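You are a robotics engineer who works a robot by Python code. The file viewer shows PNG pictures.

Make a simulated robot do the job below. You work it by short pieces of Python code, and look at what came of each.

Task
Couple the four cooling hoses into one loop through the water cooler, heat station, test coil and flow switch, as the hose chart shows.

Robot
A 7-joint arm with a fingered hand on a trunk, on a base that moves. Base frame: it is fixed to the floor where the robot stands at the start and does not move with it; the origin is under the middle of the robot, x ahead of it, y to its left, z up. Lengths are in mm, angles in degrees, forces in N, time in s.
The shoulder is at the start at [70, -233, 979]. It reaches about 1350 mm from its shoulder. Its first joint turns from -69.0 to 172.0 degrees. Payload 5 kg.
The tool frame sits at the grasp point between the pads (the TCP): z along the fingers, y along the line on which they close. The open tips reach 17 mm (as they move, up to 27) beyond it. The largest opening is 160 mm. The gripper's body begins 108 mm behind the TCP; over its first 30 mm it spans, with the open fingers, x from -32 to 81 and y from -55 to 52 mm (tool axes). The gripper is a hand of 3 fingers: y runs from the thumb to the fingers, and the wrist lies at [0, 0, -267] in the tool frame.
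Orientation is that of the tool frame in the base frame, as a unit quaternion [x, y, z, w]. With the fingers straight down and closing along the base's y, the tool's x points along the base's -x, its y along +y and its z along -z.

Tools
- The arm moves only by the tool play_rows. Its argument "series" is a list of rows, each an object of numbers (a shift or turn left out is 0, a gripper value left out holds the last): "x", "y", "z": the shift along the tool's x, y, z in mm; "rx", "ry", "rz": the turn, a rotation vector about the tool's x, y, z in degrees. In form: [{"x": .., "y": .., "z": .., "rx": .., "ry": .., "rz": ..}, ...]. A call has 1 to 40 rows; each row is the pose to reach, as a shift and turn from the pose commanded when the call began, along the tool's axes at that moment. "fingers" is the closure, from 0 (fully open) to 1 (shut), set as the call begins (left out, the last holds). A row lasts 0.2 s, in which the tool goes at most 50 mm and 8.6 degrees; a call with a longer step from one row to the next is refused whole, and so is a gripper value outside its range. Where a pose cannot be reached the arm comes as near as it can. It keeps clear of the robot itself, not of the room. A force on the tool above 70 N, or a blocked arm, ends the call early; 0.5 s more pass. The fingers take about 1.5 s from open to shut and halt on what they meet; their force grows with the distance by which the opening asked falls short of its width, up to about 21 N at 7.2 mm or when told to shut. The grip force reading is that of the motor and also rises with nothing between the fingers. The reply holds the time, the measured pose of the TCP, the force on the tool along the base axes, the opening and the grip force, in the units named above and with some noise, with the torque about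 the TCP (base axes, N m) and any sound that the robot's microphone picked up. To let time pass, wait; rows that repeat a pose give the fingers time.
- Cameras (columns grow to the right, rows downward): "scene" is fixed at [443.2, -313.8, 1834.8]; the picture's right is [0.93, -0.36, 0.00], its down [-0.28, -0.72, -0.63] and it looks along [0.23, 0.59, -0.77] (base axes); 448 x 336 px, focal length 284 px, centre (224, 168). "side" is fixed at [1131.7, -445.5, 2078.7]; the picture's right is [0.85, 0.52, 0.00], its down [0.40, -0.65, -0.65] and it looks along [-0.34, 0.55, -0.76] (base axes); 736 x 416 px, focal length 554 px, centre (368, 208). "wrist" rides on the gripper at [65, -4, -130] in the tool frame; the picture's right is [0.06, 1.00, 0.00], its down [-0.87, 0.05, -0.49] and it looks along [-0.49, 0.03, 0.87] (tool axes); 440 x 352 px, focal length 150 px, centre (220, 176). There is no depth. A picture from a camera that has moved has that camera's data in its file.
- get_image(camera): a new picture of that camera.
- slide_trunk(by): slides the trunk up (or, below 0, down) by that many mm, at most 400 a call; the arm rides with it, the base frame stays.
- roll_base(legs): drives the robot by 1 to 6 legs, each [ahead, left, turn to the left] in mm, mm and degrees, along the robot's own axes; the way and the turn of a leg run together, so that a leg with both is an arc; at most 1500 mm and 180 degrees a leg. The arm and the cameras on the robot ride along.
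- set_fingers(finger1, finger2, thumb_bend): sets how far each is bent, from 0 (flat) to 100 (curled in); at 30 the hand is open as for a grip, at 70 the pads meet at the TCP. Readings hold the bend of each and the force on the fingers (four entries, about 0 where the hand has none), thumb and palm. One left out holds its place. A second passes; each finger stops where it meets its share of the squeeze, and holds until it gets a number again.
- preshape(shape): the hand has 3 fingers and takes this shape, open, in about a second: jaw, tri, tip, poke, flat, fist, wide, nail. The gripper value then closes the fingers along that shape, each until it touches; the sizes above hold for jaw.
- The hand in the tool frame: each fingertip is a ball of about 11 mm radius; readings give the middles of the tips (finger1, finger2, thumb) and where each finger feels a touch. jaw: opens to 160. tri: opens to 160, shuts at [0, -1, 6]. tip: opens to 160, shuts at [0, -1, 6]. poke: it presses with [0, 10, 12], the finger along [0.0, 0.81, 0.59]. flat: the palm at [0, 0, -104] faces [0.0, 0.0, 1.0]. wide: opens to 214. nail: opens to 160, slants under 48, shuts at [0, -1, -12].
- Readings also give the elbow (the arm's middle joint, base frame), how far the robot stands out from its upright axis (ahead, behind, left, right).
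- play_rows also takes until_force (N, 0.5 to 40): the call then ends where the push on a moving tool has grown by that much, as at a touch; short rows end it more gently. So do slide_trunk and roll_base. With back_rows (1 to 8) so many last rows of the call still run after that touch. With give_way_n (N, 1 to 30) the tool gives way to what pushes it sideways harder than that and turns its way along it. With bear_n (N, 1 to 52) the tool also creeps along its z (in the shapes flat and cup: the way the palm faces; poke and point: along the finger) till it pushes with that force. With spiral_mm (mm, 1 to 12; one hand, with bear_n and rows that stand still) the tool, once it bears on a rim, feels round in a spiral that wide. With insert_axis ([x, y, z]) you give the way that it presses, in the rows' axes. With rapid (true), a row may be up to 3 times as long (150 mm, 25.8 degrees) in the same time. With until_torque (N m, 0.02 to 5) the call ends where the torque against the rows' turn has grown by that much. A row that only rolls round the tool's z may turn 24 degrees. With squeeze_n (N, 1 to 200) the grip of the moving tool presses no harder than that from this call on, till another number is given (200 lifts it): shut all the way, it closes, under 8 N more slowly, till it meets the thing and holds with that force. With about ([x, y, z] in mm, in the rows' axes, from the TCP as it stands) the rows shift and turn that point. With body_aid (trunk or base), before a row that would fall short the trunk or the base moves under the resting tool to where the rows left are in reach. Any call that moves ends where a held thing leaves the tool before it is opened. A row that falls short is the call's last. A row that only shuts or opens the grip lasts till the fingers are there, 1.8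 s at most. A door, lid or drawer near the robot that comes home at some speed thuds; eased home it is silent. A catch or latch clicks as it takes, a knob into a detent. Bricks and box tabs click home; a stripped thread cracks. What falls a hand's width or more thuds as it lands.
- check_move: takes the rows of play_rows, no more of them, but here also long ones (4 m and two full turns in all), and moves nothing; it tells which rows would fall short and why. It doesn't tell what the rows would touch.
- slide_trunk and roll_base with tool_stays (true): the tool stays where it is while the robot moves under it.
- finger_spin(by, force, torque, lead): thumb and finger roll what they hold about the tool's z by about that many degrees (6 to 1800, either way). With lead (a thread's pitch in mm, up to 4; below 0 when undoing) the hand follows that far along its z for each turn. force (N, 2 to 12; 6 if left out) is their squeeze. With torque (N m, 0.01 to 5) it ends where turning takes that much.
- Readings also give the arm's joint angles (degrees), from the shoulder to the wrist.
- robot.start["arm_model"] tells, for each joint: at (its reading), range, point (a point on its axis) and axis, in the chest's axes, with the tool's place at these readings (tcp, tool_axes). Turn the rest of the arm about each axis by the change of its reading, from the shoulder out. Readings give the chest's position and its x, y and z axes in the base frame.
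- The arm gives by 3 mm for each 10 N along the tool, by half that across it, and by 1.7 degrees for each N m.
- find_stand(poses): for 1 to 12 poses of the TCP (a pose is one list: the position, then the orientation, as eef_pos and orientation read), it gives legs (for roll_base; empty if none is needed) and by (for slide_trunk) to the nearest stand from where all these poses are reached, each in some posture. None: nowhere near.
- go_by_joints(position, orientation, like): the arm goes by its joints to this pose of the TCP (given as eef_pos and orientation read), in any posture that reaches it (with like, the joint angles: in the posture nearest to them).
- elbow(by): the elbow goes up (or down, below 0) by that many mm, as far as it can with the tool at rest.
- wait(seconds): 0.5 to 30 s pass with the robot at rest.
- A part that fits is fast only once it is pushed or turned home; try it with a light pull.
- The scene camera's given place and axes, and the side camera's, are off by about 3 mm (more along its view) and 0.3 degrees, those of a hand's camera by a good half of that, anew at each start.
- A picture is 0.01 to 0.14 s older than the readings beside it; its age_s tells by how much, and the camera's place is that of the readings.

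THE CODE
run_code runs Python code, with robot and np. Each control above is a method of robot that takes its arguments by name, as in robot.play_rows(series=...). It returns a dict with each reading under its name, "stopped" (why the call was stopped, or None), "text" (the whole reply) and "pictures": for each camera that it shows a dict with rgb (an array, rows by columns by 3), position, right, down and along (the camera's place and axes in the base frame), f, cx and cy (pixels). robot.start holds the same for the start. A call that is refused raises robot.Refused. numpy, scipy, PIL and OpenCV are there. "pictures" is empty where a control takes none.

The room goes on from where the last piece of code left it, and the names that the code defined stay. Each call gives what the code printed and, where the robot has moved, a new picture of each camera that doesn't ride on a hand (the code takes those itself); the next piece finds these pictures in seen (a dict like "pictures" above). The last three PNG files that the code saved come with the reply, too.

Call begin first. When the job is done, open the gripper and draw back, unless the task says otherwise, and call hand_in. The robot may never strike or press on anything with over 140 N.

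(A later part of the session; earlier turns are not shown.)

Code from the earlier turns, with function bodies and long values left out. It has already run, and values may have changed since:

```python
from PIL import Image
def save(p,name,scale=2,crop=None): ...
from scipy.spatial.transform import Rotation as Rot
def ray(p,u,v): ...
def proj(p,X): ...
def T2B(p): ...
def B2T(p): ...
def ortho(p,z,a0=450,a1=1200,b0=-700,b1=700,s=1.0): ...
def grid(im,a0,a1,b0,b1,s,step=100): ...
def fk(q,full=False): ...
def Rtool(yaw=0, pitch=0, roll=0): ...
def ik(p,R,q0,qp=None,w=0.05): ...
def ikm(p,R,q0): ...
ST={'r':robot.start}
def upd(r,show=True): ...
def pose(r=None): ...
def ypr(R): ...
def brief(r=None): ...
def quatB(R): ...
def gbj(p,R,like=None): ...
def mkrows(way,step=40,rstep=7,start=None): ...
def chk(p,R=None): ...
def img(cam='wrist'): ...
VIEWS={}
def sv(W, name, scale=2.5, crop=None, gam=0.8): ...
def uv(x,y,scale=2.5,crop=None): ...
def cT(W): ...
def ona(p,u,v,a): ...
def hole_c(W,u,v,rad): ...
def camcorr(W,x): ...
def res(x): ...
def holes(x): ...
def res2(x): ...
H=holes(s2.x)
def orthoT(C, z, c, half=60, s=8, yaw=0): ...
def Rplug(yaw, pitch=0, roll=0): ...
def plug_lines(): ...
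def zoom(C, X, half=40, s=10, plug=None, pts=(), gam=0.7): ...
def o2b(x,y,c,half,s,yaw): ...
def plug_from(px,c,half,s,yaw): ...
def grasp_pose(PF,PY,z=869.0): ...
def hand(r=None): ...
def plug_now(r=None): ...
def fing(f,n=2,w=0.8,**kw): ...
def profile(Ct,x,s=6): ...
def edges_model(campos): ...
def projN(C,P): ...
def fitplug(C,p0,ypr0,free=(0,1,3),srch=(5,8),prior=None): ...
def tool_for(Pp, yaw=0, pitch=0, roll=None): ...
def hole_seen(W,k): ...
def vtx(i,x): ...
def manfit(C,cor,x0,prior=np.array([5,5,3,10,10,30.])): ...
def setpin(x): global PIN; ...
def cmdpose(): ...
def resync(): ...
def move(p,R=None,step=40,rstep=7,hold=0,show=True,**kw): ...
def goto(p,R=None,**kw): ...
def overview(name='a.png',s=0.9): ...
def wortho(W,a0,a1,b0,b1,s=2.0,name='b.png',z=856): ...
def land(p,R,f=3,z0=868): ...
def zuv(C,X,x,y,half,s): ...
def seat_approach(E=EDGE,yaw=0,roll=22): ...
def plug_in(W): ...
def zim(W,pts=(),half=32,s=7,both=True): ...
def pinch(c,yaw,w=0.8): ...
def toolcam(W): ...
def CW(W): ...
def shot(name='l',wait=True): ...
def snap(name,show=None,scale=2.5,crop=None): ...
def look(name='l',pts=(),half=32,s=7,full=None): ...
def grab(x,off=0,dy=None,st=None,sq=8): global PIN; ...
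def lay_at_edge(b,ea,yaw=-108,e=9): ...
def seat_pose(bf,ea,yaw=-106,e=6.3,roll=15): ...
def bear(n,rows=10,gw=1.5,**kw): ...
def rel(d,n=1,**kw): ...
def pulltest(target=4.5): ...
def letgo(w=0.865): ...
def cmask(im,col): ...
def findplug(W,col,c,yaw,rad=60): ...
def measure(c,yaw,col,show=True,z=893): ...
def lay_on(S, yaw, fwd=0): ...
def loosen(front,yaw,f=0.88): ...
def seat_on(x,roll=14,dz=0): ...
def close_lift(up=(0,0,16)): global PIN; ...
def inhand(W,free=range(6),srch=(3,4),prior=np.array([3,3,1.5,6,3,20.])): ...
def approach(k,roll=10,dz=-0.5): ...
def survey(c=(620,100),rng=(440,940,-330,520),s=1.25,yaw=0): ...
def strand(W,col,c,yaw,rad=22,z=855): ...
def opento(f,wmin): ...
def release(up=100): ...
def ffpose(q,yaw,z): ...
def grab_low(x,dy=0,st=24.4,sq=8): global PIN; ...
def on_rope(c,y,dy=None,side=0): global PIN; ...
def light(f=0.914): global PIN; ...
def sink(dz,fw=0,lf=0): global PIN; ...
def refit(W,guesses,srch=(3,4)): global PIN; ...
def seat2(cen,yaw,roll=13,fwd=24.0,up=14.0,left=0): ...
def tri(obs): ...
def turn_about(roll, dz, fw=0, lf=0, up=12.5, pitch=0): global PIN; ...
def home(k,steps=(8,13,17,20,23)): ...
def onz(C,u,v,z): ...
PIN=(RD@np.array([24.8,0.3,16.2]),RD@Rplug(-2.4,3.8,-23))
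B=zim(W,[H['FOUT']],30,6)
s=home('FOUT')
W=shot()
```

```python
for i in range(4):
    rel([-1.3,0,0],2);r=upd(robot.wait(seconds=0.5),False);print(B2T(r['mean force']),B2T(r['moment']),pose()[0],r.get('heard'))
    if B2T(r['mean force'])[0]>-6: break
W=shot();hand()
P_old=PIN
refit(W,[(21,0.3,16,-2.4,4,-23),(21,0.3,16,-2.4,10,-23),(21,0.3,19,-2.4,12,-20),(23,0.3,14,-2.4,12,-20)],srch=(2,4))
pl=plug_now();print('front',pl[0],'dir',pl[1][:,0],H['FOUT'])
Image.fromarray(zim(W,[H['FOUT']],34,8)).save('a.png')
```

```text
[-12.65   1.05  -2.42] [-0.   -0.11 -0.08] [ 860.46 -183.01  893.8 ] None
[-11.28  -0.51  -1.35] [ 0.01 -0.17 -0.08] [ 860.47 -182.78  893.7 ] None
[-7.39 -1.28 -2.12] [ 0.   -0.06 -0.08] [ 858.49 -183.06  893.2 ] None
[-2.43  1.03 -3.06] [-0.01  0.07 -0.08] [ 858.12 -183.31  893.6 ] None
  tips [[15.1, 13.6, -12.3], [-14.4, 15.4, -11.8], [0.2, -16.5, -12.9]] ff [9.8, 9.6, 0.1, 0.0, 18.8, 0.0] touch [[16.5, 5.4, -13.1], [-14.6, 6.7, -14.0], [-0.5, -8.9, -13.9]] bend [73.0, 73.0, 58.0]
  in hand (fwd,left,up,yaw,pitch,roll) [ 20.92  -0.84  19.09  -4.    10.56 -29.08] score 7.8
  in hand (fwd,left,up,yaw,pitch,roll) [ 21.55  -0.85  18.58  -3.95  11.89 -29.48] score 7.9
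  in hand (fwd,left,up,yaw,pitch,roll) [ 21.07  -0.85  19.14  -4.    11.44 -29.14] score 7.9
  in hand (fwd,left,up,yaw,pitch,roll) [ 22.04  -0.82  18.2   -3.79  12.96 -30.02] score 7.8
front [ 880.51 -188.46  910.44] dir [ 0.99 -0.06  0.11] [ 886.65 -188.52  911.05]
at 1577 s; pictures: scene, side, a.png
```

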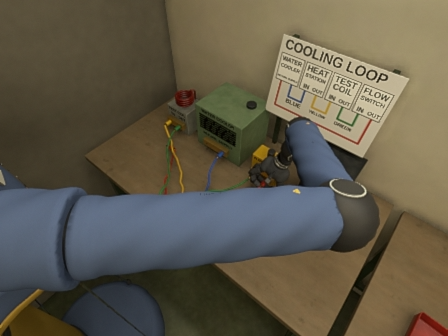

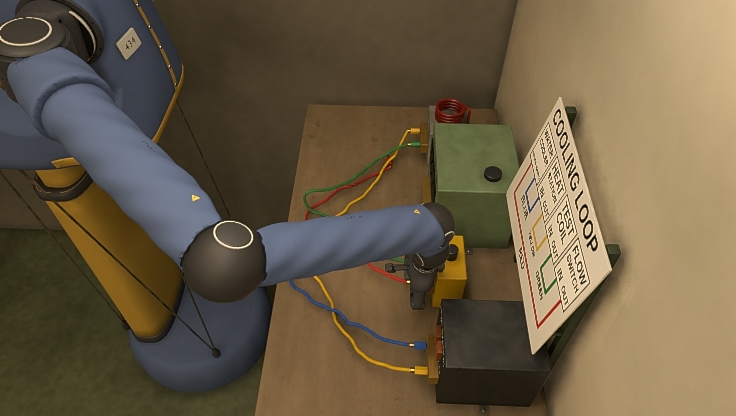

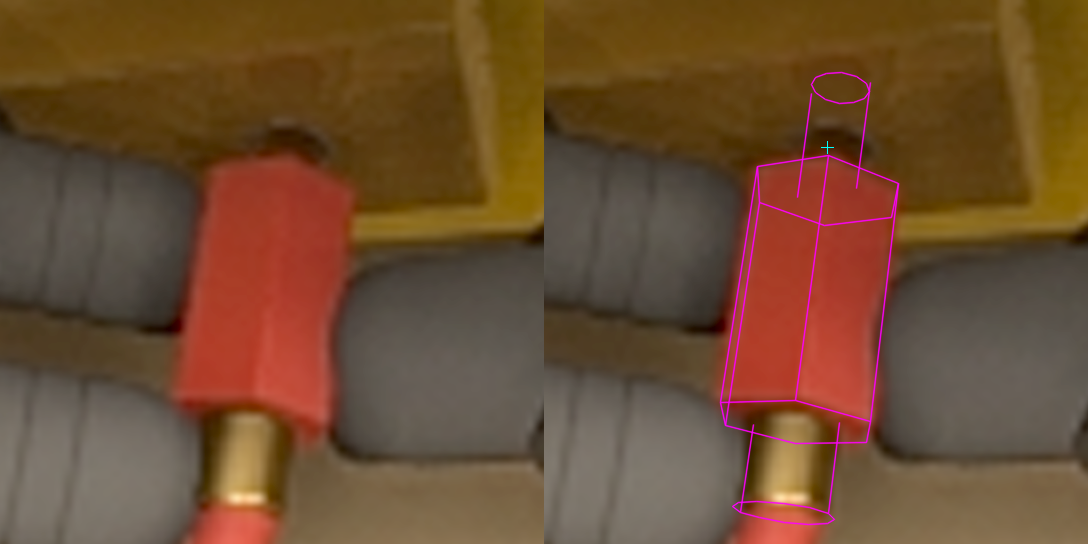

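```python
def pivot(c,dyaw,dpitch,n=6,**kw):
    p,R=pose()
    Q=Rot.from_rotvec(np.radians([0,-dpitch,dyaw])).as_matrix()
    p2=c+Q@(p-c);R2=Q@R
    rows=mkrows([(p2,R2)],1.0,1.0,start=(p,R))
    r=upd(robot.play_rows(series=rows+[rows[-1]]*2,**kw));resync();return r
r=pivot(H['FOUT']+[3,0,-0.5],3,-6,until_force=8)
r=upd(robot.wait(seconds=0.5),False);print(B2T(r['mean force']),B2T(r['moment']))
W=shot();hand();PIN=inhand(W,srch=(1.5,4));pl=plug_now();print('front',pl[0],'dir',pl[1][:,0])
A=zim(W,[H['FOUT']],30,6)
r=bear(7,rows=8)
W=shot();hand();PIN=inhand(W,srch=(1.5,4));pl=plug_now();print('front',pl[0],'dir',pl[1][:,0])
Image.fromarray(np.vstack([A,zim(W,[H['FOUT']],30,6)])).save('a.png')
```

```text
t1579 p [ 856.9 -184.7  898.1] ypr [ 3.7 -9.3 17.5] F [-1.7  0.2 -4.8] w 8.7 gf 21.2 q [  84   42 -110   79  -64   20   32]  []
[-2.39 -0.05 -4.6 ] [ 0.03  0.07 -0.11]
  tips [[15.1, 13.6, -12.3], [-14.9, 14.4, -12.3], [0.2, -16.5, -12.9]] ff [10.2, 8.5, 0.0, 0.0, 19.8, 0.0] touch [[16.1, 6.9, -12.7], [-14.2, 7.7, -13.8], [-1.5, -9.2, -14.0]] bend [73.0, 73.0, 58.0]
  in hand (fwd,left,up,yaw,pitch,roll) [ 21.06  -1.11  18.88  -5.59  11.66 -25.47] score 7.6
front [ 881.02 -188.66  912.37] dir [ 1.   -0.04  0.01]
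t1582 p [ 857.  -184.4  894.8] ypr [ 3.6 -8.7 17.2] F [-6.4  1.6 -1.9] w 8.7 gf 21.4 q [  84   42 -110   79  -64   19   32]  []
  tips [[15.1, 13.6, -12.3], [-14.9, 14.4, -12.3], [0.2, -16.5, -12.9]] ff [9.8, 9.3, 0.0, 0.0, 18.9, 0.1] touch [[16.2, 7.7, -11.8], [-14.0, 7.2, -13.8], [-1.0, -8.8, -14.0]] bend [73.0, 73.0, 58.0]
  tip [ 895.02 -189.15  909.55] mean [-6.41  1.02 -2.52] []
  tips [[15.1, 13.6, -12.3], [-14.9, 14.4, -12.3], [0.2, -16.5, -12.9]] ff [9.8, 9.4, 0.0, 0.1, 18.8, 0.1] touch [[17.1, 6.9, -12.5], [-13.4, 7.2, -13.9], [-0.7, -9.2, -13.9]] bend [73.0, 73.0, 58.0]
  in hand (fwd,left,up,yaw,pitch,roll) [ 20.94  -0.98  19.09  -5.47  13.46 -25.72] score 8.0
front [ 880.99 -188.41  909.5 ] dir [ 1.   -0.05  0.05]
at 1583 s; pictures: scene, side, a.png
```

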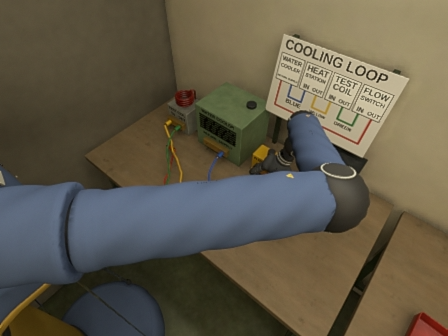

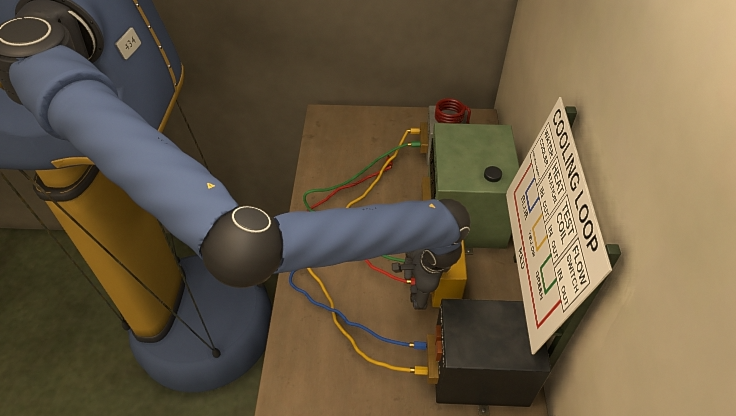

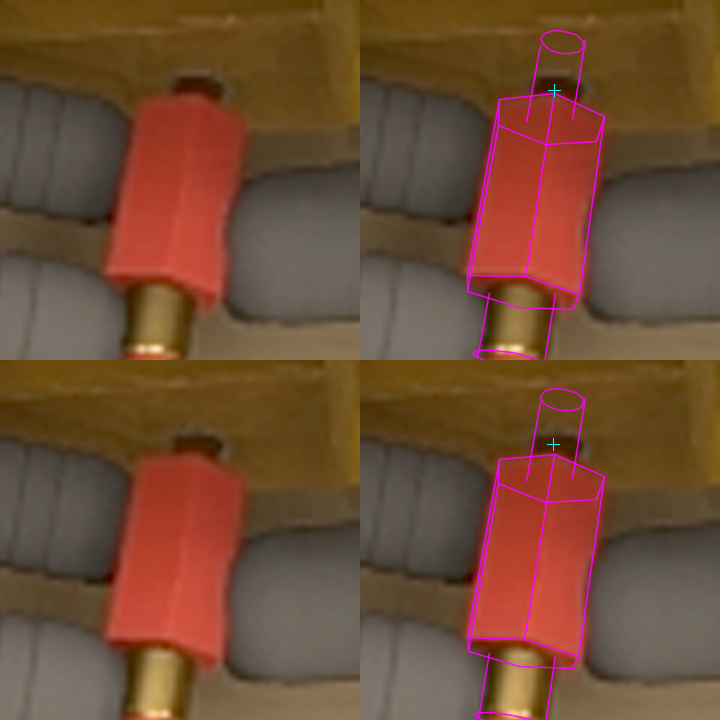

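```python
print(list(VIEWS.keys()))
W=shot()
im=Image.fromarray(np.asarray(W['rgb']).astype(np.uint8)).rotate(180).resize((1320,1056),Image.BICUBIC);im.save('w.png')
p,R=pose()
for t in ST['r']['fingertips']: print(p+R@np.array(t))
S=seen['side'];im=np.asarray(S['rgb']).astype(np.uint8)[230:390,350:480];Image.fromarray(im).resize((910,1120),Image.BICUBIC).save('s.png')
```

```text
['c0', 'c1', 'c2', 'c3', 't0', 't1', 't2', 't3', 'f0', 'f1', 'f2', 'f3', 'h0', 'h1', 'h2', 'h3', 'h4', 'h5', 'h6', 'sh_tip', 'sd_tip', 'sh_nail', 'sd_nail', 'sh_tri', 'sd_tri', 'sh_jaw', 'sd_jaw', 'x0', 'b0', 'b1', 'b2', 'y1', 'g', 'g2', 'l', 'n0', 'o', 'm', 'e1', 'e2']
[ 843.5  -176.47  912.62]
[ 872.96 -172.48  908.52]
[ 860.09 -203.73  902.13]
at 1583 s; pictures: scene, side, w.png, s.png
```

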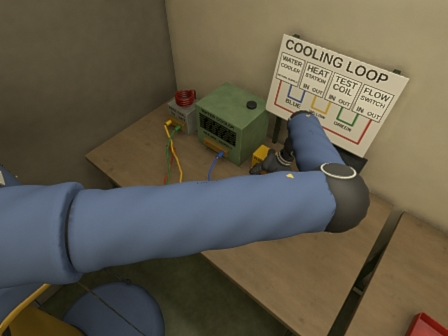

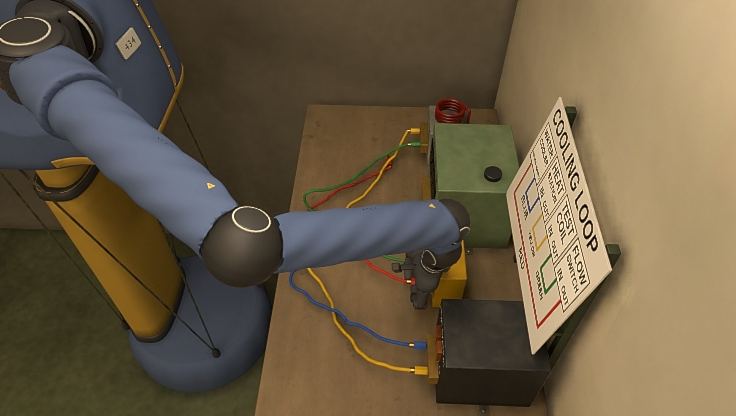

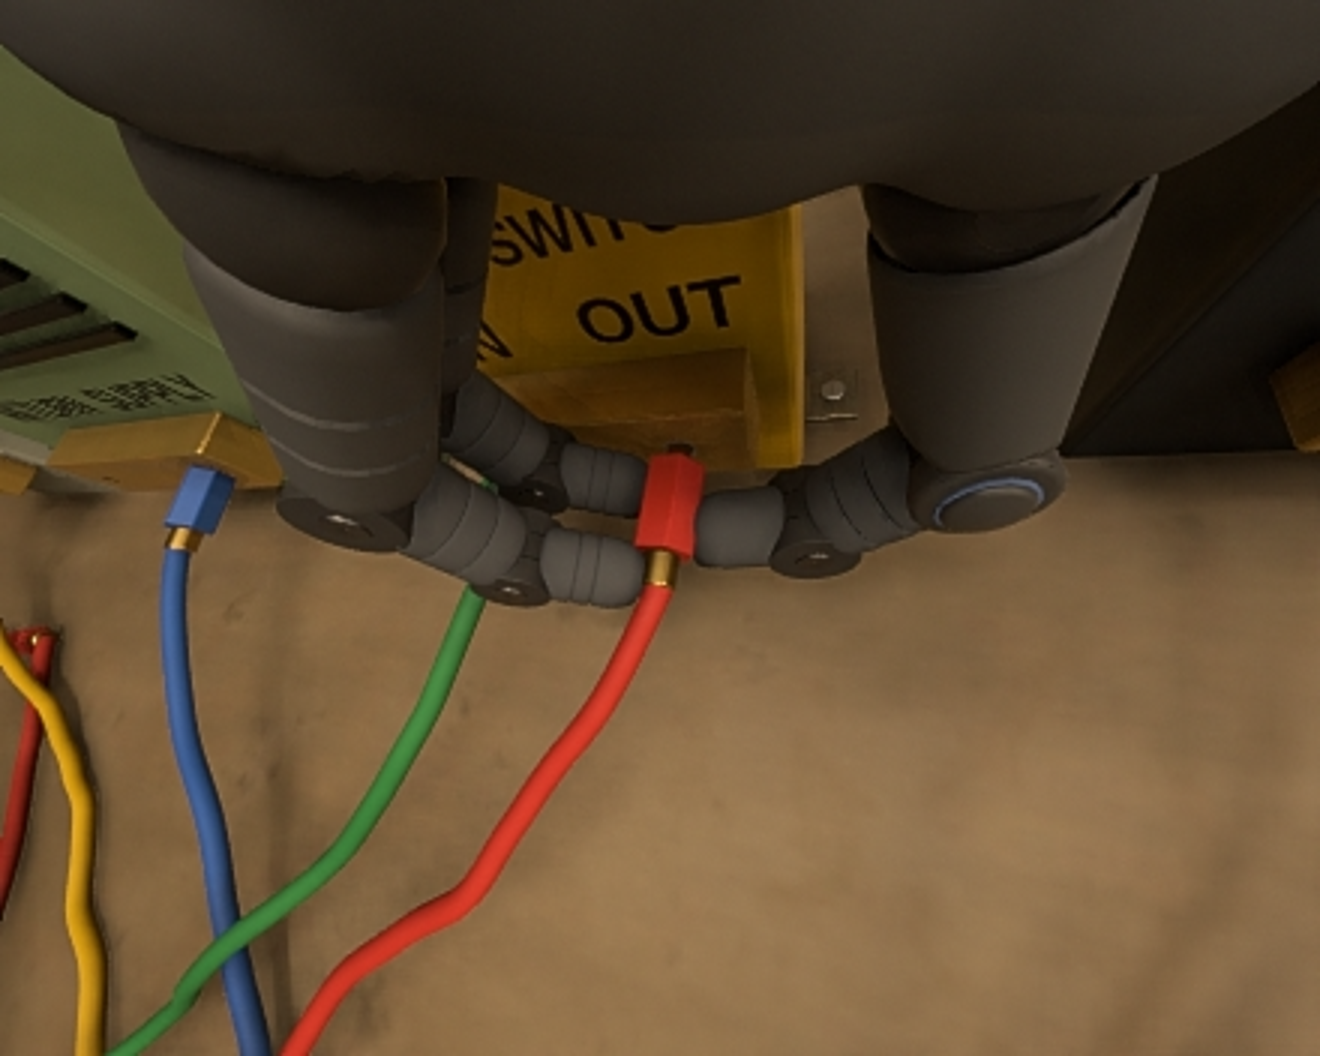

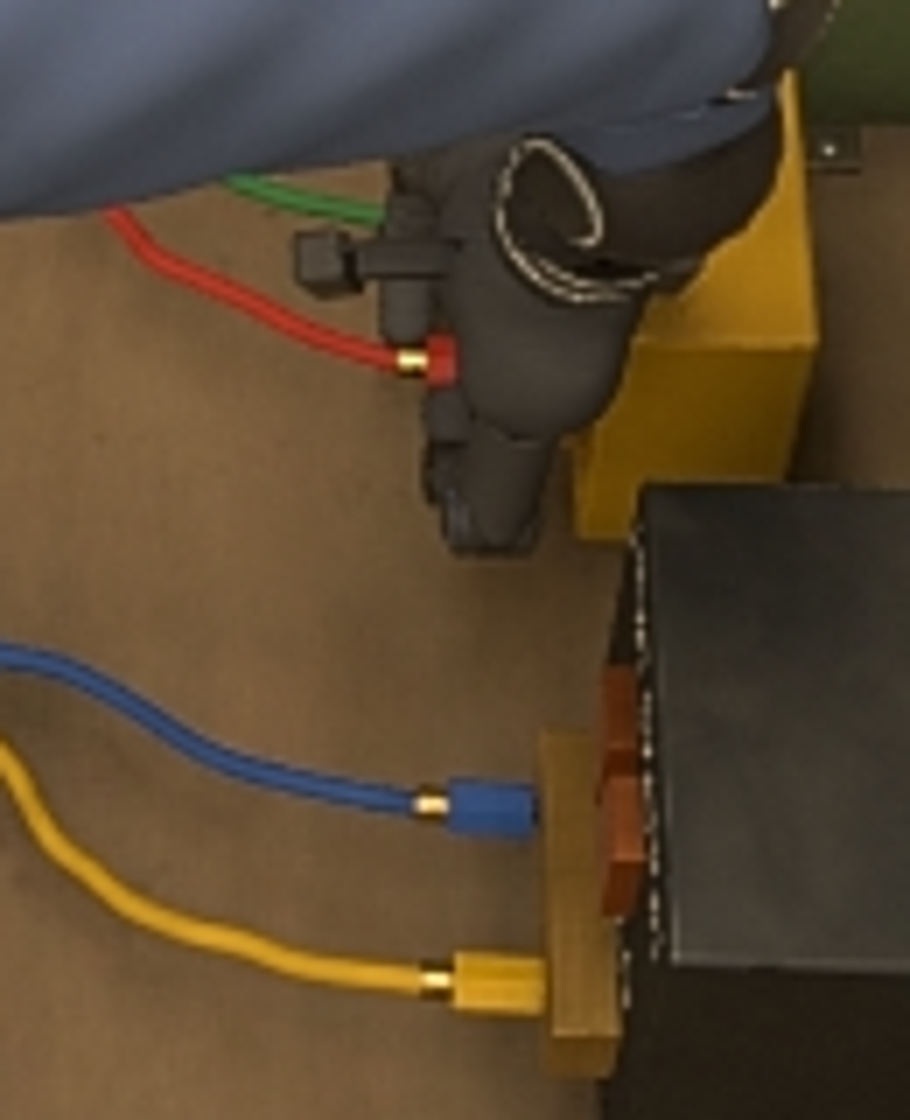

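```python
S=cT(seen['side'])
for n,(x,y),k in (('red',(412,360),'FOUT'),('blue',(432,804),'HIN'),('yel',(436,978),'HOUT'),('red rear',(427,360),'FOUT'),('blue rear',(448,804),'HIN'),('yel rear',(455,978),'HOUT')):
    X=onz(S,350+x/7,230+y/7,914);print(n,X,H[k][0]-X[0],H[k])
```

```text
red [ 844.53 -186.88  914.  ] 42.12717698834206 [ 886.65 -188.52  911.05]
blue [ 849.84 -357.02  914.  ] 37.2655339424748 [ 887.11 -358.37  911.05]
yel [ 850.49 -416.53  914.  ] 36.77793051726883 [ 887.27 -418.37  911.05]
red rear [ 849.83 -186.67  914.  ] 36.825057114529045 [ 886.65 -188.52  911.05]
blue rear [ 855.04 -356.81  914.  ] 32.063287822194866 [ 887.11 -358.37  911.05]
yel rear [ 856.48 -416.29  914.  ] 30.78841648774562 [ 887.27 -418.37  911.05]
at 1583 s; pictures: none, as the robot has not moved
```

```python
def fer(k,show=True):
    # a-position of the ferrule's highlight in the side picture
    S0=robot.get_image(camera='side')['pictures']['side'];S=cT(S0)
    u,v=proj(S,H[k]+[-40,0,3]);x0,y0=int(u)-6,int(v)-3
    I=np.asarray(S0['rgb']).astype(float)[y0:y0+7,x0:x0+13];g=I[...,1]+I[...,2]
    w=np.clip(g-0.6*g.max()-0.4*np.median(g),0,None);yy,xx=np.mgrid[:7,:13]
    X=onz(S,x0+(w*xx).sum()/w.sum()+0.5,y0+(w*yy).sum()/w.sum()+0.5,914)
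    if show: print('  ferrule',k,'gap',round(H[k][0]-X[0],1),'db',round(X[1]-H[k][1],1),'peak',g.max())
    return H[k][0]-X[0]
fer('FOUT');fer('HIN');fer('HOUT')
r=pivot(H['FOUT']+[3,0,-0.5],3.5,-1.5,until_force=8)
r=upd(robot.wait(seconds=0.5),False);print(B2T(r['mean force']),B2T(r['moment']))
W=shot();hand();PIN=inhand(W,srch=(1.5,4));pl=plug_now();print('front',pl[0],'dir',pl[1][:,0]);fer('FOUT')
for n in (10,14,18):
    r=bear(n,rows=8,gw=3);fer('FOUT')
    if 'heard' in r or r['stopped']: break
W=shot();brief();PIN=inhand(W,srch=(1.5,4));pl=plug_now();print('front',pl[0],'dir',pl[1][:,0])
Image.fromarray(zim(W,[H['FOUT']],30,6)).save('a.png')
```

```text
ferrule FOUT gap 42.1 db 1.4 peak 427.0
  ferrule HIN gap 37.6 db 1.6 peak 392.0
  ferrule HOUT gap 36.3 db 1.5 peak 387.0
t1584 p [ 857.4 -184.4  897.1] ypr [  6.9 -10.3  17.5] F [-5.   0.3 -2.7] w 8.7 gf 21.1 q [  85   40 -111   77  -65   22   28]  []
[-4.87  1.32 -3.55] [-0.02  0.01 -0.16]
  tips [[15.4, 15.3, -12.2], [-14.9, 14.4, -12.3], [0.2, -16.5, -12.9]] ff [10.4, 9.1, 0.0, 0.0, 18.8, 0.1] touch [[16.4, 6.9, -11.9], [-14.2, 7.5, -13.5], [-0.9, -9.4, -13.9]] bend [73.0, 73.0, 58.0]
  in hand (fwd,left,up,yaw,pitch,roll) [ 20.77  -1.24  18.97  -6.25  12.82 -26.03] score 8.1
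front [ 881.81 -187.11  910.94] dir [1.   0.01 0.01]
  ferrule FOUT gap 41.1 db 1.2 peak 269.0
t1587 p [ 857.5 -185.   896.5] ypr [  7.  -10.3  17.4] F [-8.5  1.8 -3.1] w 8.7 gf 20.9 q [  85   40 -111   76  -66   22   28]  []
  tips [[15.4, 15.3, -12.2], [-14.9, 14.4, -12.3], [0.2, -16.5, -12.9]] ff [10.0, 9.2, 0.0, 0.0, 18.4, 0.1] touch [[14.9, 7.1, -12.2], [-14.2, 6.6, -14.5], [-1.2, -9.1, -14.1]] bend [73.0, 73.0, 58.0]
  tip [ 895.85 -187.65  910.55] mean [-8.63  1.3  -2.91] []
  ferrule FOUT gap 40.6 db 0.2 peak 275.0
t1589 p [ 859.9 -184.3  895.3] ypr [  6.8 -10.3  17.4] F [-13.1   2.3  -2.4] w 8.7 gf 20.9 q [  85   40 -111   76  -66   22   28]  []
  tips [[15.4, 15.3, -12.2], [-14.9, 14.4, -12.3], [0.2, -16.5, -12.9]] ff [10.1, 8.8, 0.0, 0.1, 18.3, 0.1] touch [[15.9, 6.7, -11.9], [-13.7, 6.3, -13.9], [-0.7, -8.6, -13.6]] bend [73.0, 73.0, 58.0]
  tip [ 898.2  -186.99  909.34] mean [-12.71   1.25  -2.46] []
  ferrule FOUT gap 40.8 db 0.1 peak 317.0
t1591 p [ 860.5 -185.2  895.4] ypr [  7.  -10.2  17.4] F [-16.8   2.5  -0.7] w 8.6 gf 21.1 q [  84   40 -111   76  -66   22   28]  []
  tips [[15.4, 15.4, -10.5], [-14.8, 15.7, -12.0], [0.2, -16.5, -12.9]] ff [10.2, 11.5, 0.0, 0.0, 17.3, 0.1] touch [[16.6, 7.2, -11.3], [-14.0, 7.7, -13.5], [-0.7, -8.7, -13.3]] bend [73.0, 73.0, 58.0]
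  tip [ 898.81 -187.83  909.52] mean [-16.82   1.72  -2.03] []
  ferrule FOUT gap 40.2 db -1.3 peak 340.0
t1592 p [ 860.5 -185.2  895.4] ypr [  7.1 -10.   17.5] F [-16.7   2.3  -0.9] w 8.6 gf 20.9 q [  84   40 -111   76  -66   22   28]  []
  in hand (fwd,left,up,yaw,pitch,roll) [ 19.91  -0.92  18.98  -6.3   13.88 -26.52] score 8.1
front [ 883.91 -187.76  909.64] dir [1.   0.   0.03]
at 1592 s; pictures: scene, side, a.png
```

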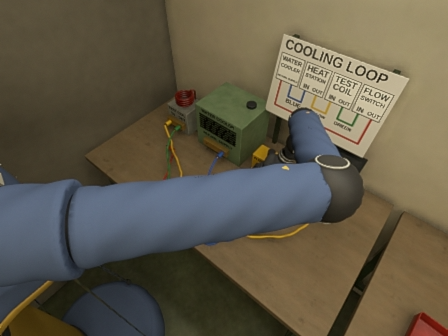

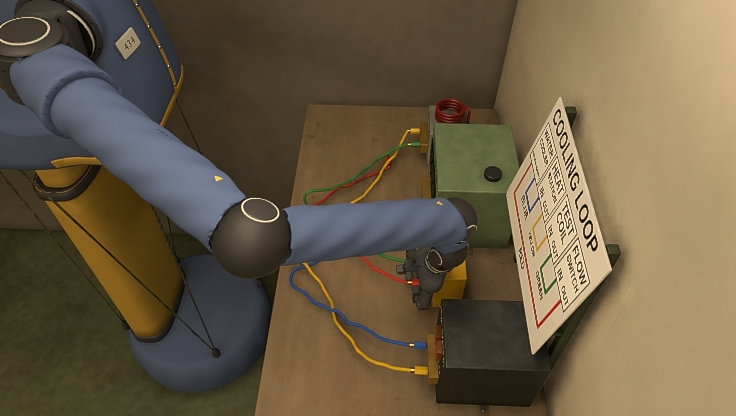

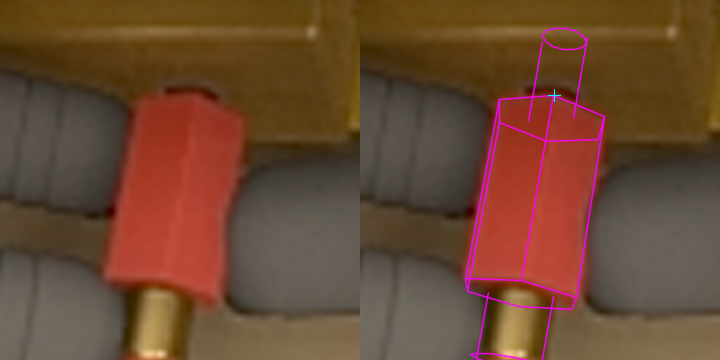

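```python
for n in (21,24):
    r=bear(n,rows=8,gw=3);fer('FOUT')
    if 'heard' in r or r['stopped']: break
W=shot();brief();print(ST['r'].get('heard'));PIN=inhand(W,srch=(1.5,4));pl=plug_now();print('front',pl[0],'dir',pl[1][:,0])
Image.fromarray(zim(W,[H['FOUT']],30,6)).save('a.png')
```

```text
t1593 p [ 860.9 -185.3  895.4] ypr [  7.2 -10.1  17.5] F [-21.    3.   -1.4] w 8.6 gf 21.0 q [  84   40 -111   76  -66   22   28]  []
  tips [[15.4, 15.4, -10.5], [-15.6, 15.6, -12.3], [0.2, -16.5, -12.9]] ff [10.3, 12.6, 0.0, 0.0, 17.2, 0.0] touch [[15.9, 7.0, -10.9], [-15.3, 7.7, -14.7], [-0.6, -7.5, -13.9]] bend [73.0, 73.0, 59.0]
  tip [ 898.33 -187.76  910.05] mean [-20.11   2.33  -1.46] []
  ferrule FOUT gap 38.9 db -1.4 peak 355.0
t1595 p [ 861.4 -187.2  895.2] ypr [  7.5 -10.   17.5] F [-25.8  -1.9  -0.7] w 8.6 gf 20.7 q [  84   40 -111   75  -66   22   27]  []
  tips [[15.4, 15.4, -10.5], [-15.6, 15.6, -12.3], [0.2, -16.5, -12.9]] ff [9.2, 20.9, 0.0, 0.1, 18.1, 0.0] touch [[16.0, 7.3, -11.4], [-18.7, 9.3, -14.8], [-1.4, -8.5, -14.5]] bend [73.0, 73.0, 58.0]
  tip [ 898.76 -189.47  909.94] mean [-22.43   1.04  -1.05] []
  ferrule FOUT gap 38.2 db -1.3 peak 341.0
t1596 p [ 861.4 -187.2  895.2] ypr [  7.6 -10.1  17.4] F [-26.   -0.5  -1. ] w 8.6 gf 20.9 q [  84   40 -111   75  -66   22   27]  []
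None
  in hand (fwd,left,up,yaw,pitch,roll) [ 20.05  -0.76  18.65  -5.78  13.68 -27.08] score 8.1
front [ 884.93 -189.29  909.14] dir [1.   0.02 0.03]
at 1596 s; pictures: scene, side, a.png
```

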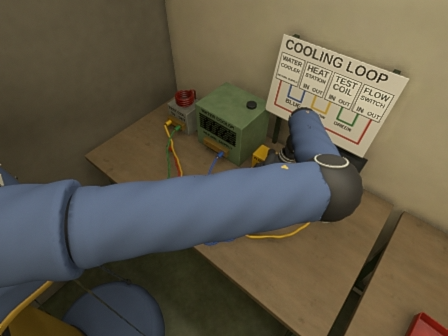

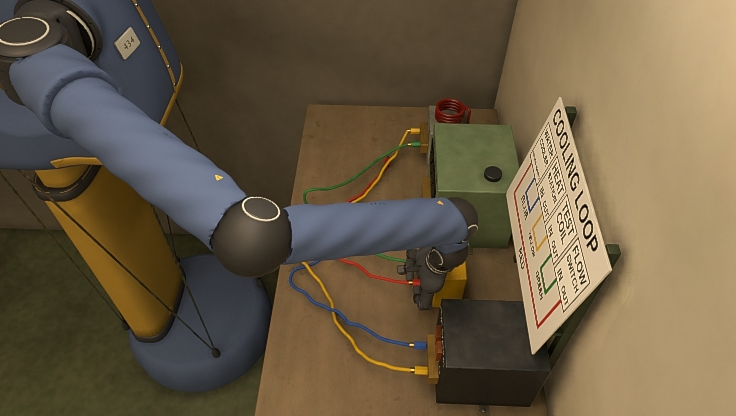

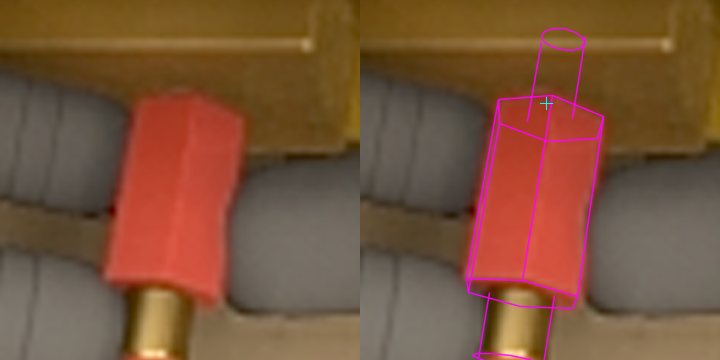

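```python
for i in range(7):
    rel([-1.3,0,0],2);r=upd(robot.wait(seconds=0.5),False);F=B2T(r['mean force']);print(F,pose()[0],r.get('heard'),r['finger forces']);fer('FOUT')
    if F[0]>0.5: break
W=shot();hand();PIN=inhand(W,srch=(1.5,4));pl=plug_now();print('front',pl[0],'dir',pl[1][:,0])
Image.fromarray(zim(W,[H['FOUT']],30,6)).save('a.png')
```

```text
[-19.89  -0.64  -0.23] [ 861.4 -187.3  895.1] None [9.5, 18.1, 0.1, 0.0, 18.1, 0.1]
  ferrule FOUT gap 38.5 db -1.3 peak 383.0
[-14.9    0.82  -3.94] [ 861.21 -187.42  895.5 ] None [9.3, 16.7, 0.1, 0.0, 17.8, 0.0]
  ferrule FOUT gap 38.3 db -1.3 peak 334.0
[-12.71   1.28  -2.47] [ 861.17 -187.51  895.5 ] None [9.6, 16.3, 0.0, 0.0, 17.5, 0.1]
  ferrule FOUT gap 38.2 db -1.3 peak 316.0
[-10.25   0.51  -4.6 ] [ 860.99 -187.41  895.7 ] None [9.3, 15.5, 0.1, 0.0, 18.4, 0.0]
  ferrule FOUT gap 38.1 db -1.3 peak 293.0
[-7.07  1.44 -5.61] [ 862.71 -187.    895.8 ] None [9.3, 14.8, 0.0, 0.0, 18.0, 0.1]
  ferrule FOUT gap 38.2 db -1.3 peak 290.0
[-3.86 -0.46 -6.78] [ 862.37 -186.58  896.  ] None [9.3, 14.0, 0.1, 0.0, 20.0, 0.0]
  ferrule FOUT gap 38.0 db -1.3 peak 267.0
[ 1.7  -2.35 -4.76] [ 861.41 -185.02  895.9 ] None [9.5, 13.2, 0.0, 0.1, 21.3, 0.0]
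  ferrule FOUT gap 38.3 db 0.0 peak 248.0
  tips [[14.1, 14.2, -12.0], [-15.0, 13.9, -12.5], [0.2, -16.5, -12.9]] ff [9.5, 13.2, 0.0, 0.0, 21.2, 0.0] touch [[15.9, 6.9, -11.5], [-15.9, 7.9, -14.1], [-2.0, -8.9, -14.0]] bend [73.0, 73.0, 58.0]
  in hand (fwd,left,up,yaw,pitch,roll) [ 20.93  -1.45  18.59  -6.43  12.55 -25.69] score 8.1
front [ 885.91 -187.58  909.27] dir [1.   0.01 0.  ]
at 1606 s; pictures: scene, side, a.png
```

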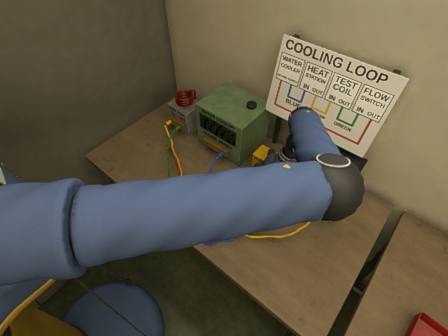

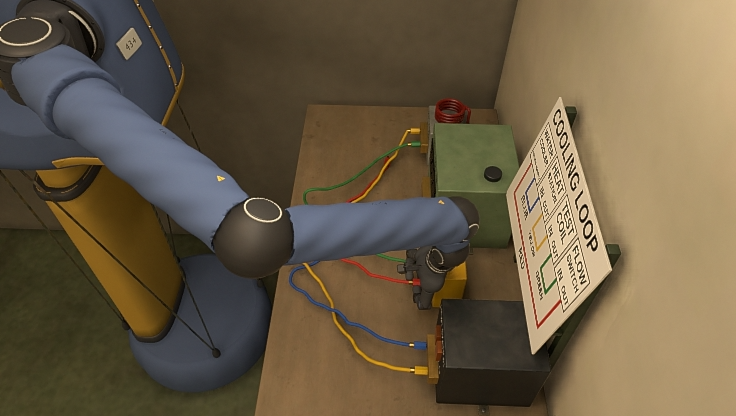

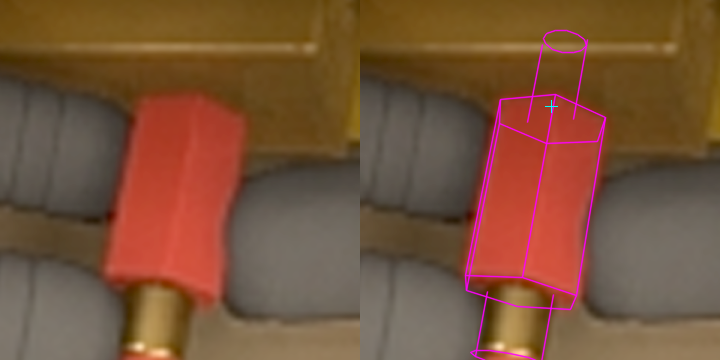

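```python
def fer(k,show=True):
    r=robot.get_image(camera='side');S0=r['pictures']['side'];S=cT(S0)
    if r.get('heard'): print('HEARD',r['heard'])
    u,v=proj(S,H[k]+[-40,0,3]);x0,y0=int(u)-6,int(v)-3
    I=np.asarray(S0['rgb']).astype(float)[y0:y0+7,x0:x0+13];g=I[...,1]+I[...,2]
    w=np.clip(g-0.6*g.max()-0.4*np.median(g),0,None);yy,xx=np.mgrid[:7,:13]
    X=onz(S,x0+(w*xx).sum()/w.sum()+0.5,y0+(w*yy).sum()/w.sum()+0.5,914)
    if show: print('  ferrule',k,'gap',round(H[k][0]-X[0],1),'db',round(X[1]-H[k][1],1),'peak',g.max())
    return H[k][0]-X[0]
print(robot.get_image(camera='side').keys())
rel([-0.5,0.8,-1.2],2)
for i in range(3):
    r=upd(robot.wait(seconds=0.5),False);F=B2T(r['mean force']);print(F,pose()[0],r.get('heard'),r['finger forces']);g=fer('FOUT')
    if F[0]>4 or g>39.5: break
    rel([-0.8,0,0],2)
W=shot();hand()
Image.fromarray(zim(W,[H['FOUT']],30,6)).save('a.png')
```

```text
dict_keys(['stopped', 'text', 'taken', 'pictures'])
[ 2.59 -3.19 -1.02] [ 861.45 -185.15  894.7 ] None [9.8, 13.4, 0.0, 0.1, 21.6, 0.1]
  ferrule FOUT gap 38.8 db 0.0 peak 319.0
[ 5.27 -3.95 -2.71] [ 861.28 -184.83  895.  ] None [9.4, 12.7, 0.1, 0.0, 21.9, 0.0]
  ferrule FOUT gap 39.2 db 1.2 peak 347.0
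  tips [[15.1, 14.4, -11.7], [-15.0, 13.9, -12.5], [-0.7, -17.4, -13.5]] ff [9.5, 12.7, 0.0, 0.0, 21.9, 0.1] touch [[15.6, 6.4, -11.6], [-14.7, 6.8, -14.8], [-1.1, -9.4, -14.7]] bend [73.0, 73.0, 58.0]
at 1609 s; pictures: scene, side, a.png
```

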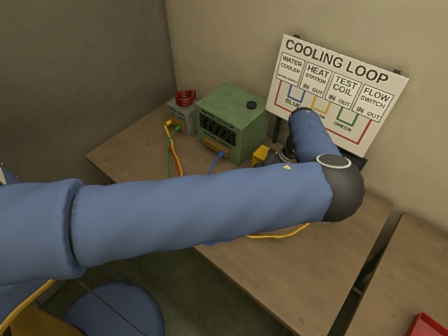

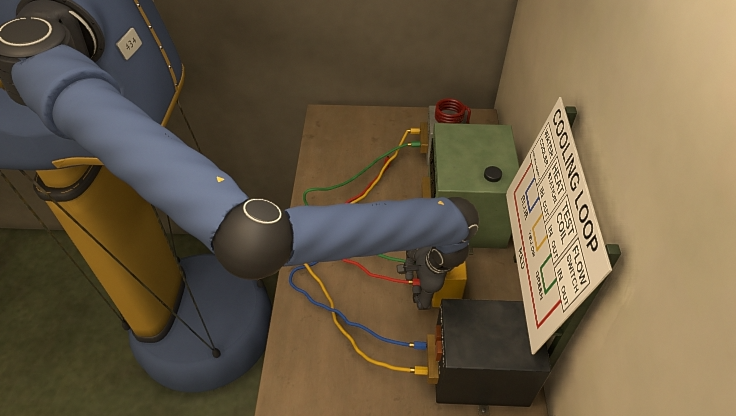

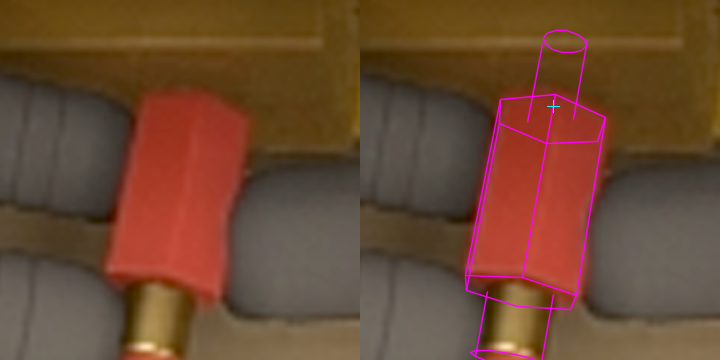

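```python
rel([1.2,-0.8,0],2);r=upd(robot.wait(seconds=0.5),False);print(B2T(r['mean force']))
fing(0.875,w=0.5);brief();hand();fer('FOUT')
R=Rtool(5,-1,17);p=H['FOUT']+[-1.3,0,0]-R@np.array([-26.3,0,-14.5]);print(p)
resync();r=move(p,R,step=1.5,rstep=1.5,until_force=5)
W=shot();brief();hand();fer('FOUT')
p,R=pose();PIN=(R.T@(H['FOUT']+[-1.3,0,0]-p),R.T@Rplug(0,0,-9));PIN=inhand(W,srch=(2,4))
Image.fromarray(zim(W,[H['FOUT']],30,6)).save('a.png')
```

```text
[ 2.5  -1.5  -3.21]
t1612 p [ 859.4 -185.6  895.5] ypr [  7.5 -10.3  17.3] F [-0.  -0.2 -0.5] w 20.3 gf 0.0 q [  84   40 -111   76  -66   22   27]  []
  tips [[15.8, 21.6, -11.8], [-14.3, 20.6, -12.3], [-0.1, -21.9, -12.9]] ff [0.1, 0.1, 0.0, 0.0, 0.0, 0.0] touch None bend [70.0, 71.0, 56.0]
  ferrule FOUT gap 38.1 db 0.6 peak 406.0
[ 858.55 -186.75  897.62]
t1614 p [ 856.9 -186.4  898.9] ypr [ 4.5 -1.3 16.9] F [-0.1 -0.   1. ] w 20.3 gf 0.1 q [  83   46 -108   86  -58   11   34]  []
t1615 p [ 857.2 -186.9  899.2] ypr [ 4.5 -1.3 16.9] F [ 0.1  0.2 -0.6] w 20.3 gf 0.0 q [  83   46 -108   86  -58   11   34]  []
  tips [[15.8, 21.6, -11.8], [-14.3, 20.6, -12.3], [-0.1, -21.9, -12.9]] ff [0.1, 0.0, 0.0, 0.1, 0.0, 0.1] touch None bend [70.0, 71.0, 56.0]
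  ferrule FOUT gap 50.6 db 5.8 peak 139.0
  in hand (fwd,left,up,yaw,pitch,roll) [ 25.94   0.04  12.83  -5.28   4.42 -23.17] score 6.4
at 1615 s; pictures: scene, side, a.png
```

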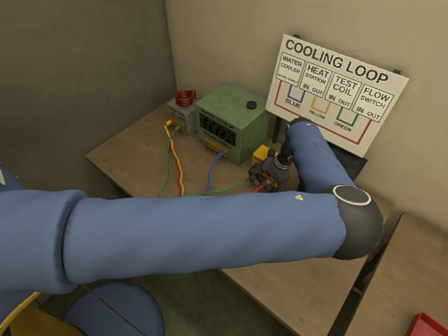

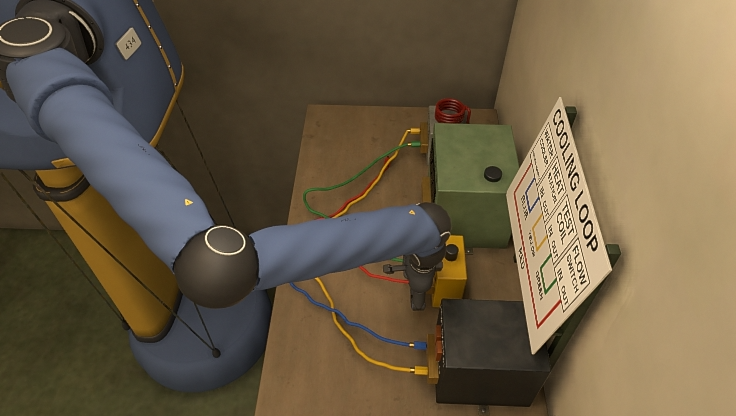

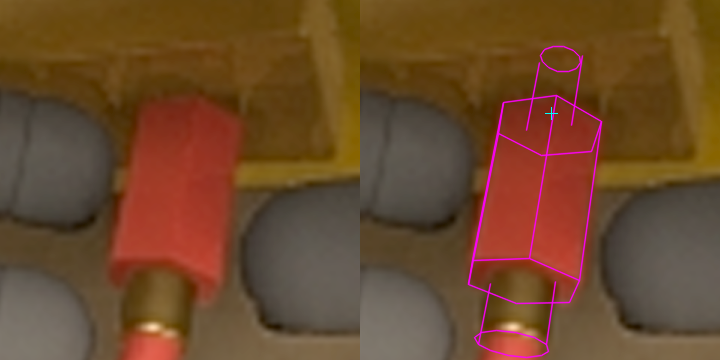

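```python
R=Rtool(5,-1,17);p=H['FOUT']+[-1.3,0,0]-R@np.array([-25.8,0,-14.5])
r=goto(p,R,step=1.5,rstep=1.5)
resync();fing(1.0,w=0.8,squeeze_n=200);brief();hand()
W=shot();PIN=inhand(W,srch=(2,4));A=zim(W,[H['FOUT']],30,6)
for n in (8,14,19,23):
    r=bear(n,rows=8,gw=3)
    if 'heard' in r or r['stopped']: break
r=upd(robot.wait(seconds=0.5));print(r.get('heard'))
W=shot();PIN=inhand(W,srch=(1.5,4));pl=plug_now();print('front',pl[0],'dir',pl[1][:,0])
Image.fromarray(np.vstack([A,zim(W,[H['FOUT']],30,6)])).save('a.png')
```

```text
t1616 p [ 859.8 -187.1  898.2] ypr [ 5.3 -0.8 17.3] F [ 0.  -0.6  0.3] w 20.3 gf 0.1 q [  83   47 -108   86  -58   11   34]  []
t1618 p [ 859.7 -186.8  898. ] ypr [ 5.3 -0.7 17.4] F [-0.6  1.7 -1. ] w 11.1 gf 20.8 q [  83   47 -108   86  -58   11   34]  []
  tips [[14.1, 15.0, -11.7], [-15.4, 15.8, -11.5], [-0.4, -16.6, -13.8]] ff [7.4, 8.9, 0.0, 0.0, 16.7, 0.1] touch [[14.3, 6.6, -12.3], [-14.1, 7.5, -11.1], [-1.3, -8.1, -15.0]] bend [73.0, 72.0, 58.0]
  in hand (fwd,left,up,yaw,pitch,roll) [ 26.31  -0.34  12.95  -6.15   5.8  -26.56] score 6.4
t1621 p [ 860.2 -185.8  897.2] ypr [ 5.3 -0.5 17.4] F [-7.4  0.5  0.6] w 11.1 gf 21.5 q [  83   46 -108   85  -58   11   34]  []
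  tips [[15.3, 16.4, -11.3], [-15.4, 15.8, -11.5], [-0.4, -16.6, -13.8]] ff [7.7, 9.5, 0.0, 0.1, 16.4, 0.0] touch [[14.3, 7.9, -11.5], [-14.3, 7.1, -11.4], [-0.9, -8.4, -15.4]] bend [73.0, 72.0, 58.0]
  tip [ 900.84 -188.    910.  ] mean [-7.1   0.53  0.34] []
t1623 p [ 861.2 -187.   896. ] ypr [ 5.3 -0.5 17.4] F [-12.2   1.1   0.6] w 11.2 gf 21.0 q [  83   46 -108   85  -58   12   33]  [('heard', 'snap')]
  tips [[15.3, 16.4, -11.3], [-15.4, 15.8, -11.5], [-0.1, -15.9, -14.7]] ff [7.7, 9.8, 0.1, 0.0, 17.0, 0.1] touch [[14.6, 8.1, -11.8], [-15.0, 7.7, -12.1], [-0.3, -6.9, -15.1]] bend [72.0, 72.0, 58.0]
  tip [ 901.91 -189.17  908.8 ] mean [-12.25   0.56   0.8 ] ['heard: snap']
t1623 p [ 861.3 -186.9  895.9] ypr [ 5.1 -0.6 17.2] F [-12.6   0.7   0.3] w 11.1 gf 20.8 q [  83   46 -108   85  -58   12   33]  []
None
  in hand (fwd,left,up,yaw,pitch,roll) [ 24.9    0.27  14.08  -5.17   6.46 -32.14] score 6.9
front [ 886.58 -188.44  909.27] dir [ 1.   -0.03  0.07]
at 1624 s; pictures: scene, side, a.png
```

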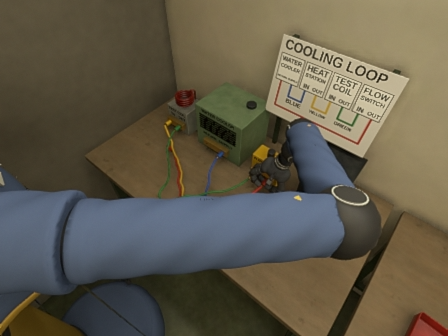

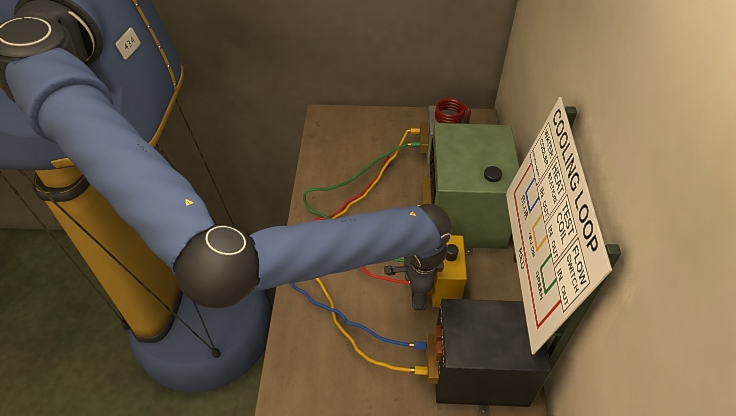

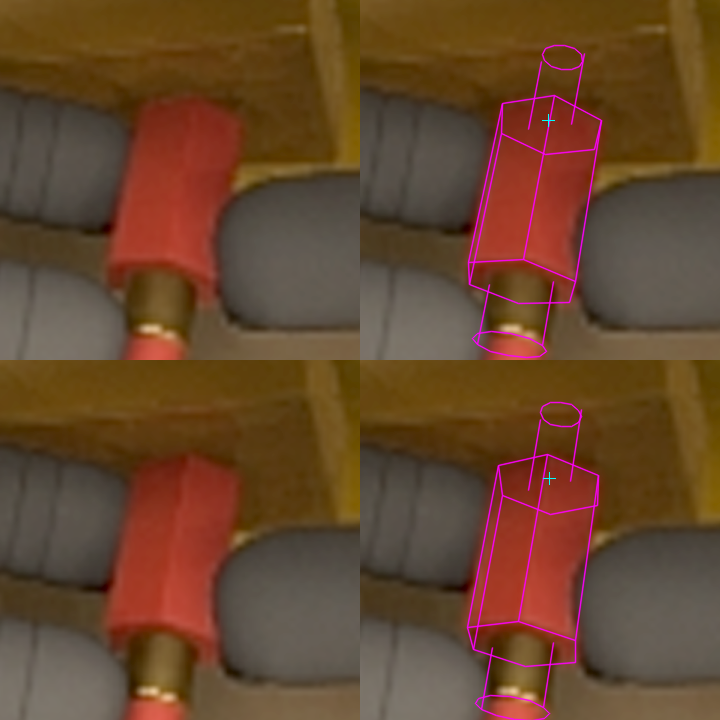

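```python
print(pulltest());letgo(0.87)
```

```text
pull [-6.97  1.18 -0.09] a 861.0 
  pull [2.19 0.09 0.24] a 860.1 
  pull [ 2.33  0.55 -0.27] a 860.0 
  pull [ 5.05 -0.71  0.22] a 859.8 
True
  tips [[15.2, 20.7, -12.1], [-15.8, 20.8, -12.1], [0.1, -22.9, -13.1]] ff [0.0, 0.0, 0.0, 0.0, 0.1, 0.0] touch None bend [70.0, 70.0, 56.0]
t1634 p [ 853.  -194.1  921.9] ypr [ 5.3 -0.8 17.3] F [ 0.2 -1.  -0.2] w 21.2 gf 0.0 q [  84   48 -107   88  -60   11   34]  []
t1635 p [ 811.3 -193.5  936. ] ypr [ 5.3 -0.7 17.3] F [-0.2 -0.7 -0.6] w 21.2 gf 0.0 q [  86   52 -108   95  -60   10   37]  []
at 1635 s; pictures: scene, side
```

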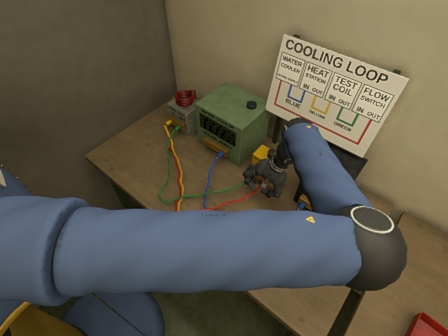

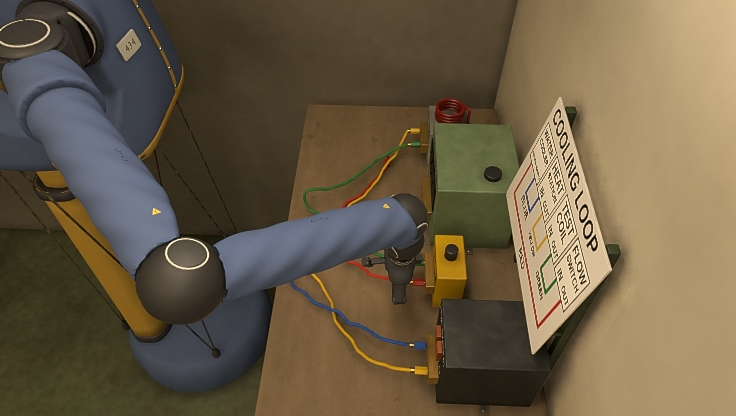

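```python
r=move([740,-170,1020],Rtool(0,0,0),step=30)
W=survey((660,170),(480,940,-260,500),1.4)
sv(W,'a.png',2.2)
```

```text
t1636 p [ 741.  -167.8 1021.3] ypr [-0.2  0.4 -0.2] F [ 0.2  0.7 -0.2] w 20.8 gf 0.0 q [  96   49 -111  113  -74   -3   62]  []
at 1645 s; pictures: scene, side, b.png, a.png
```

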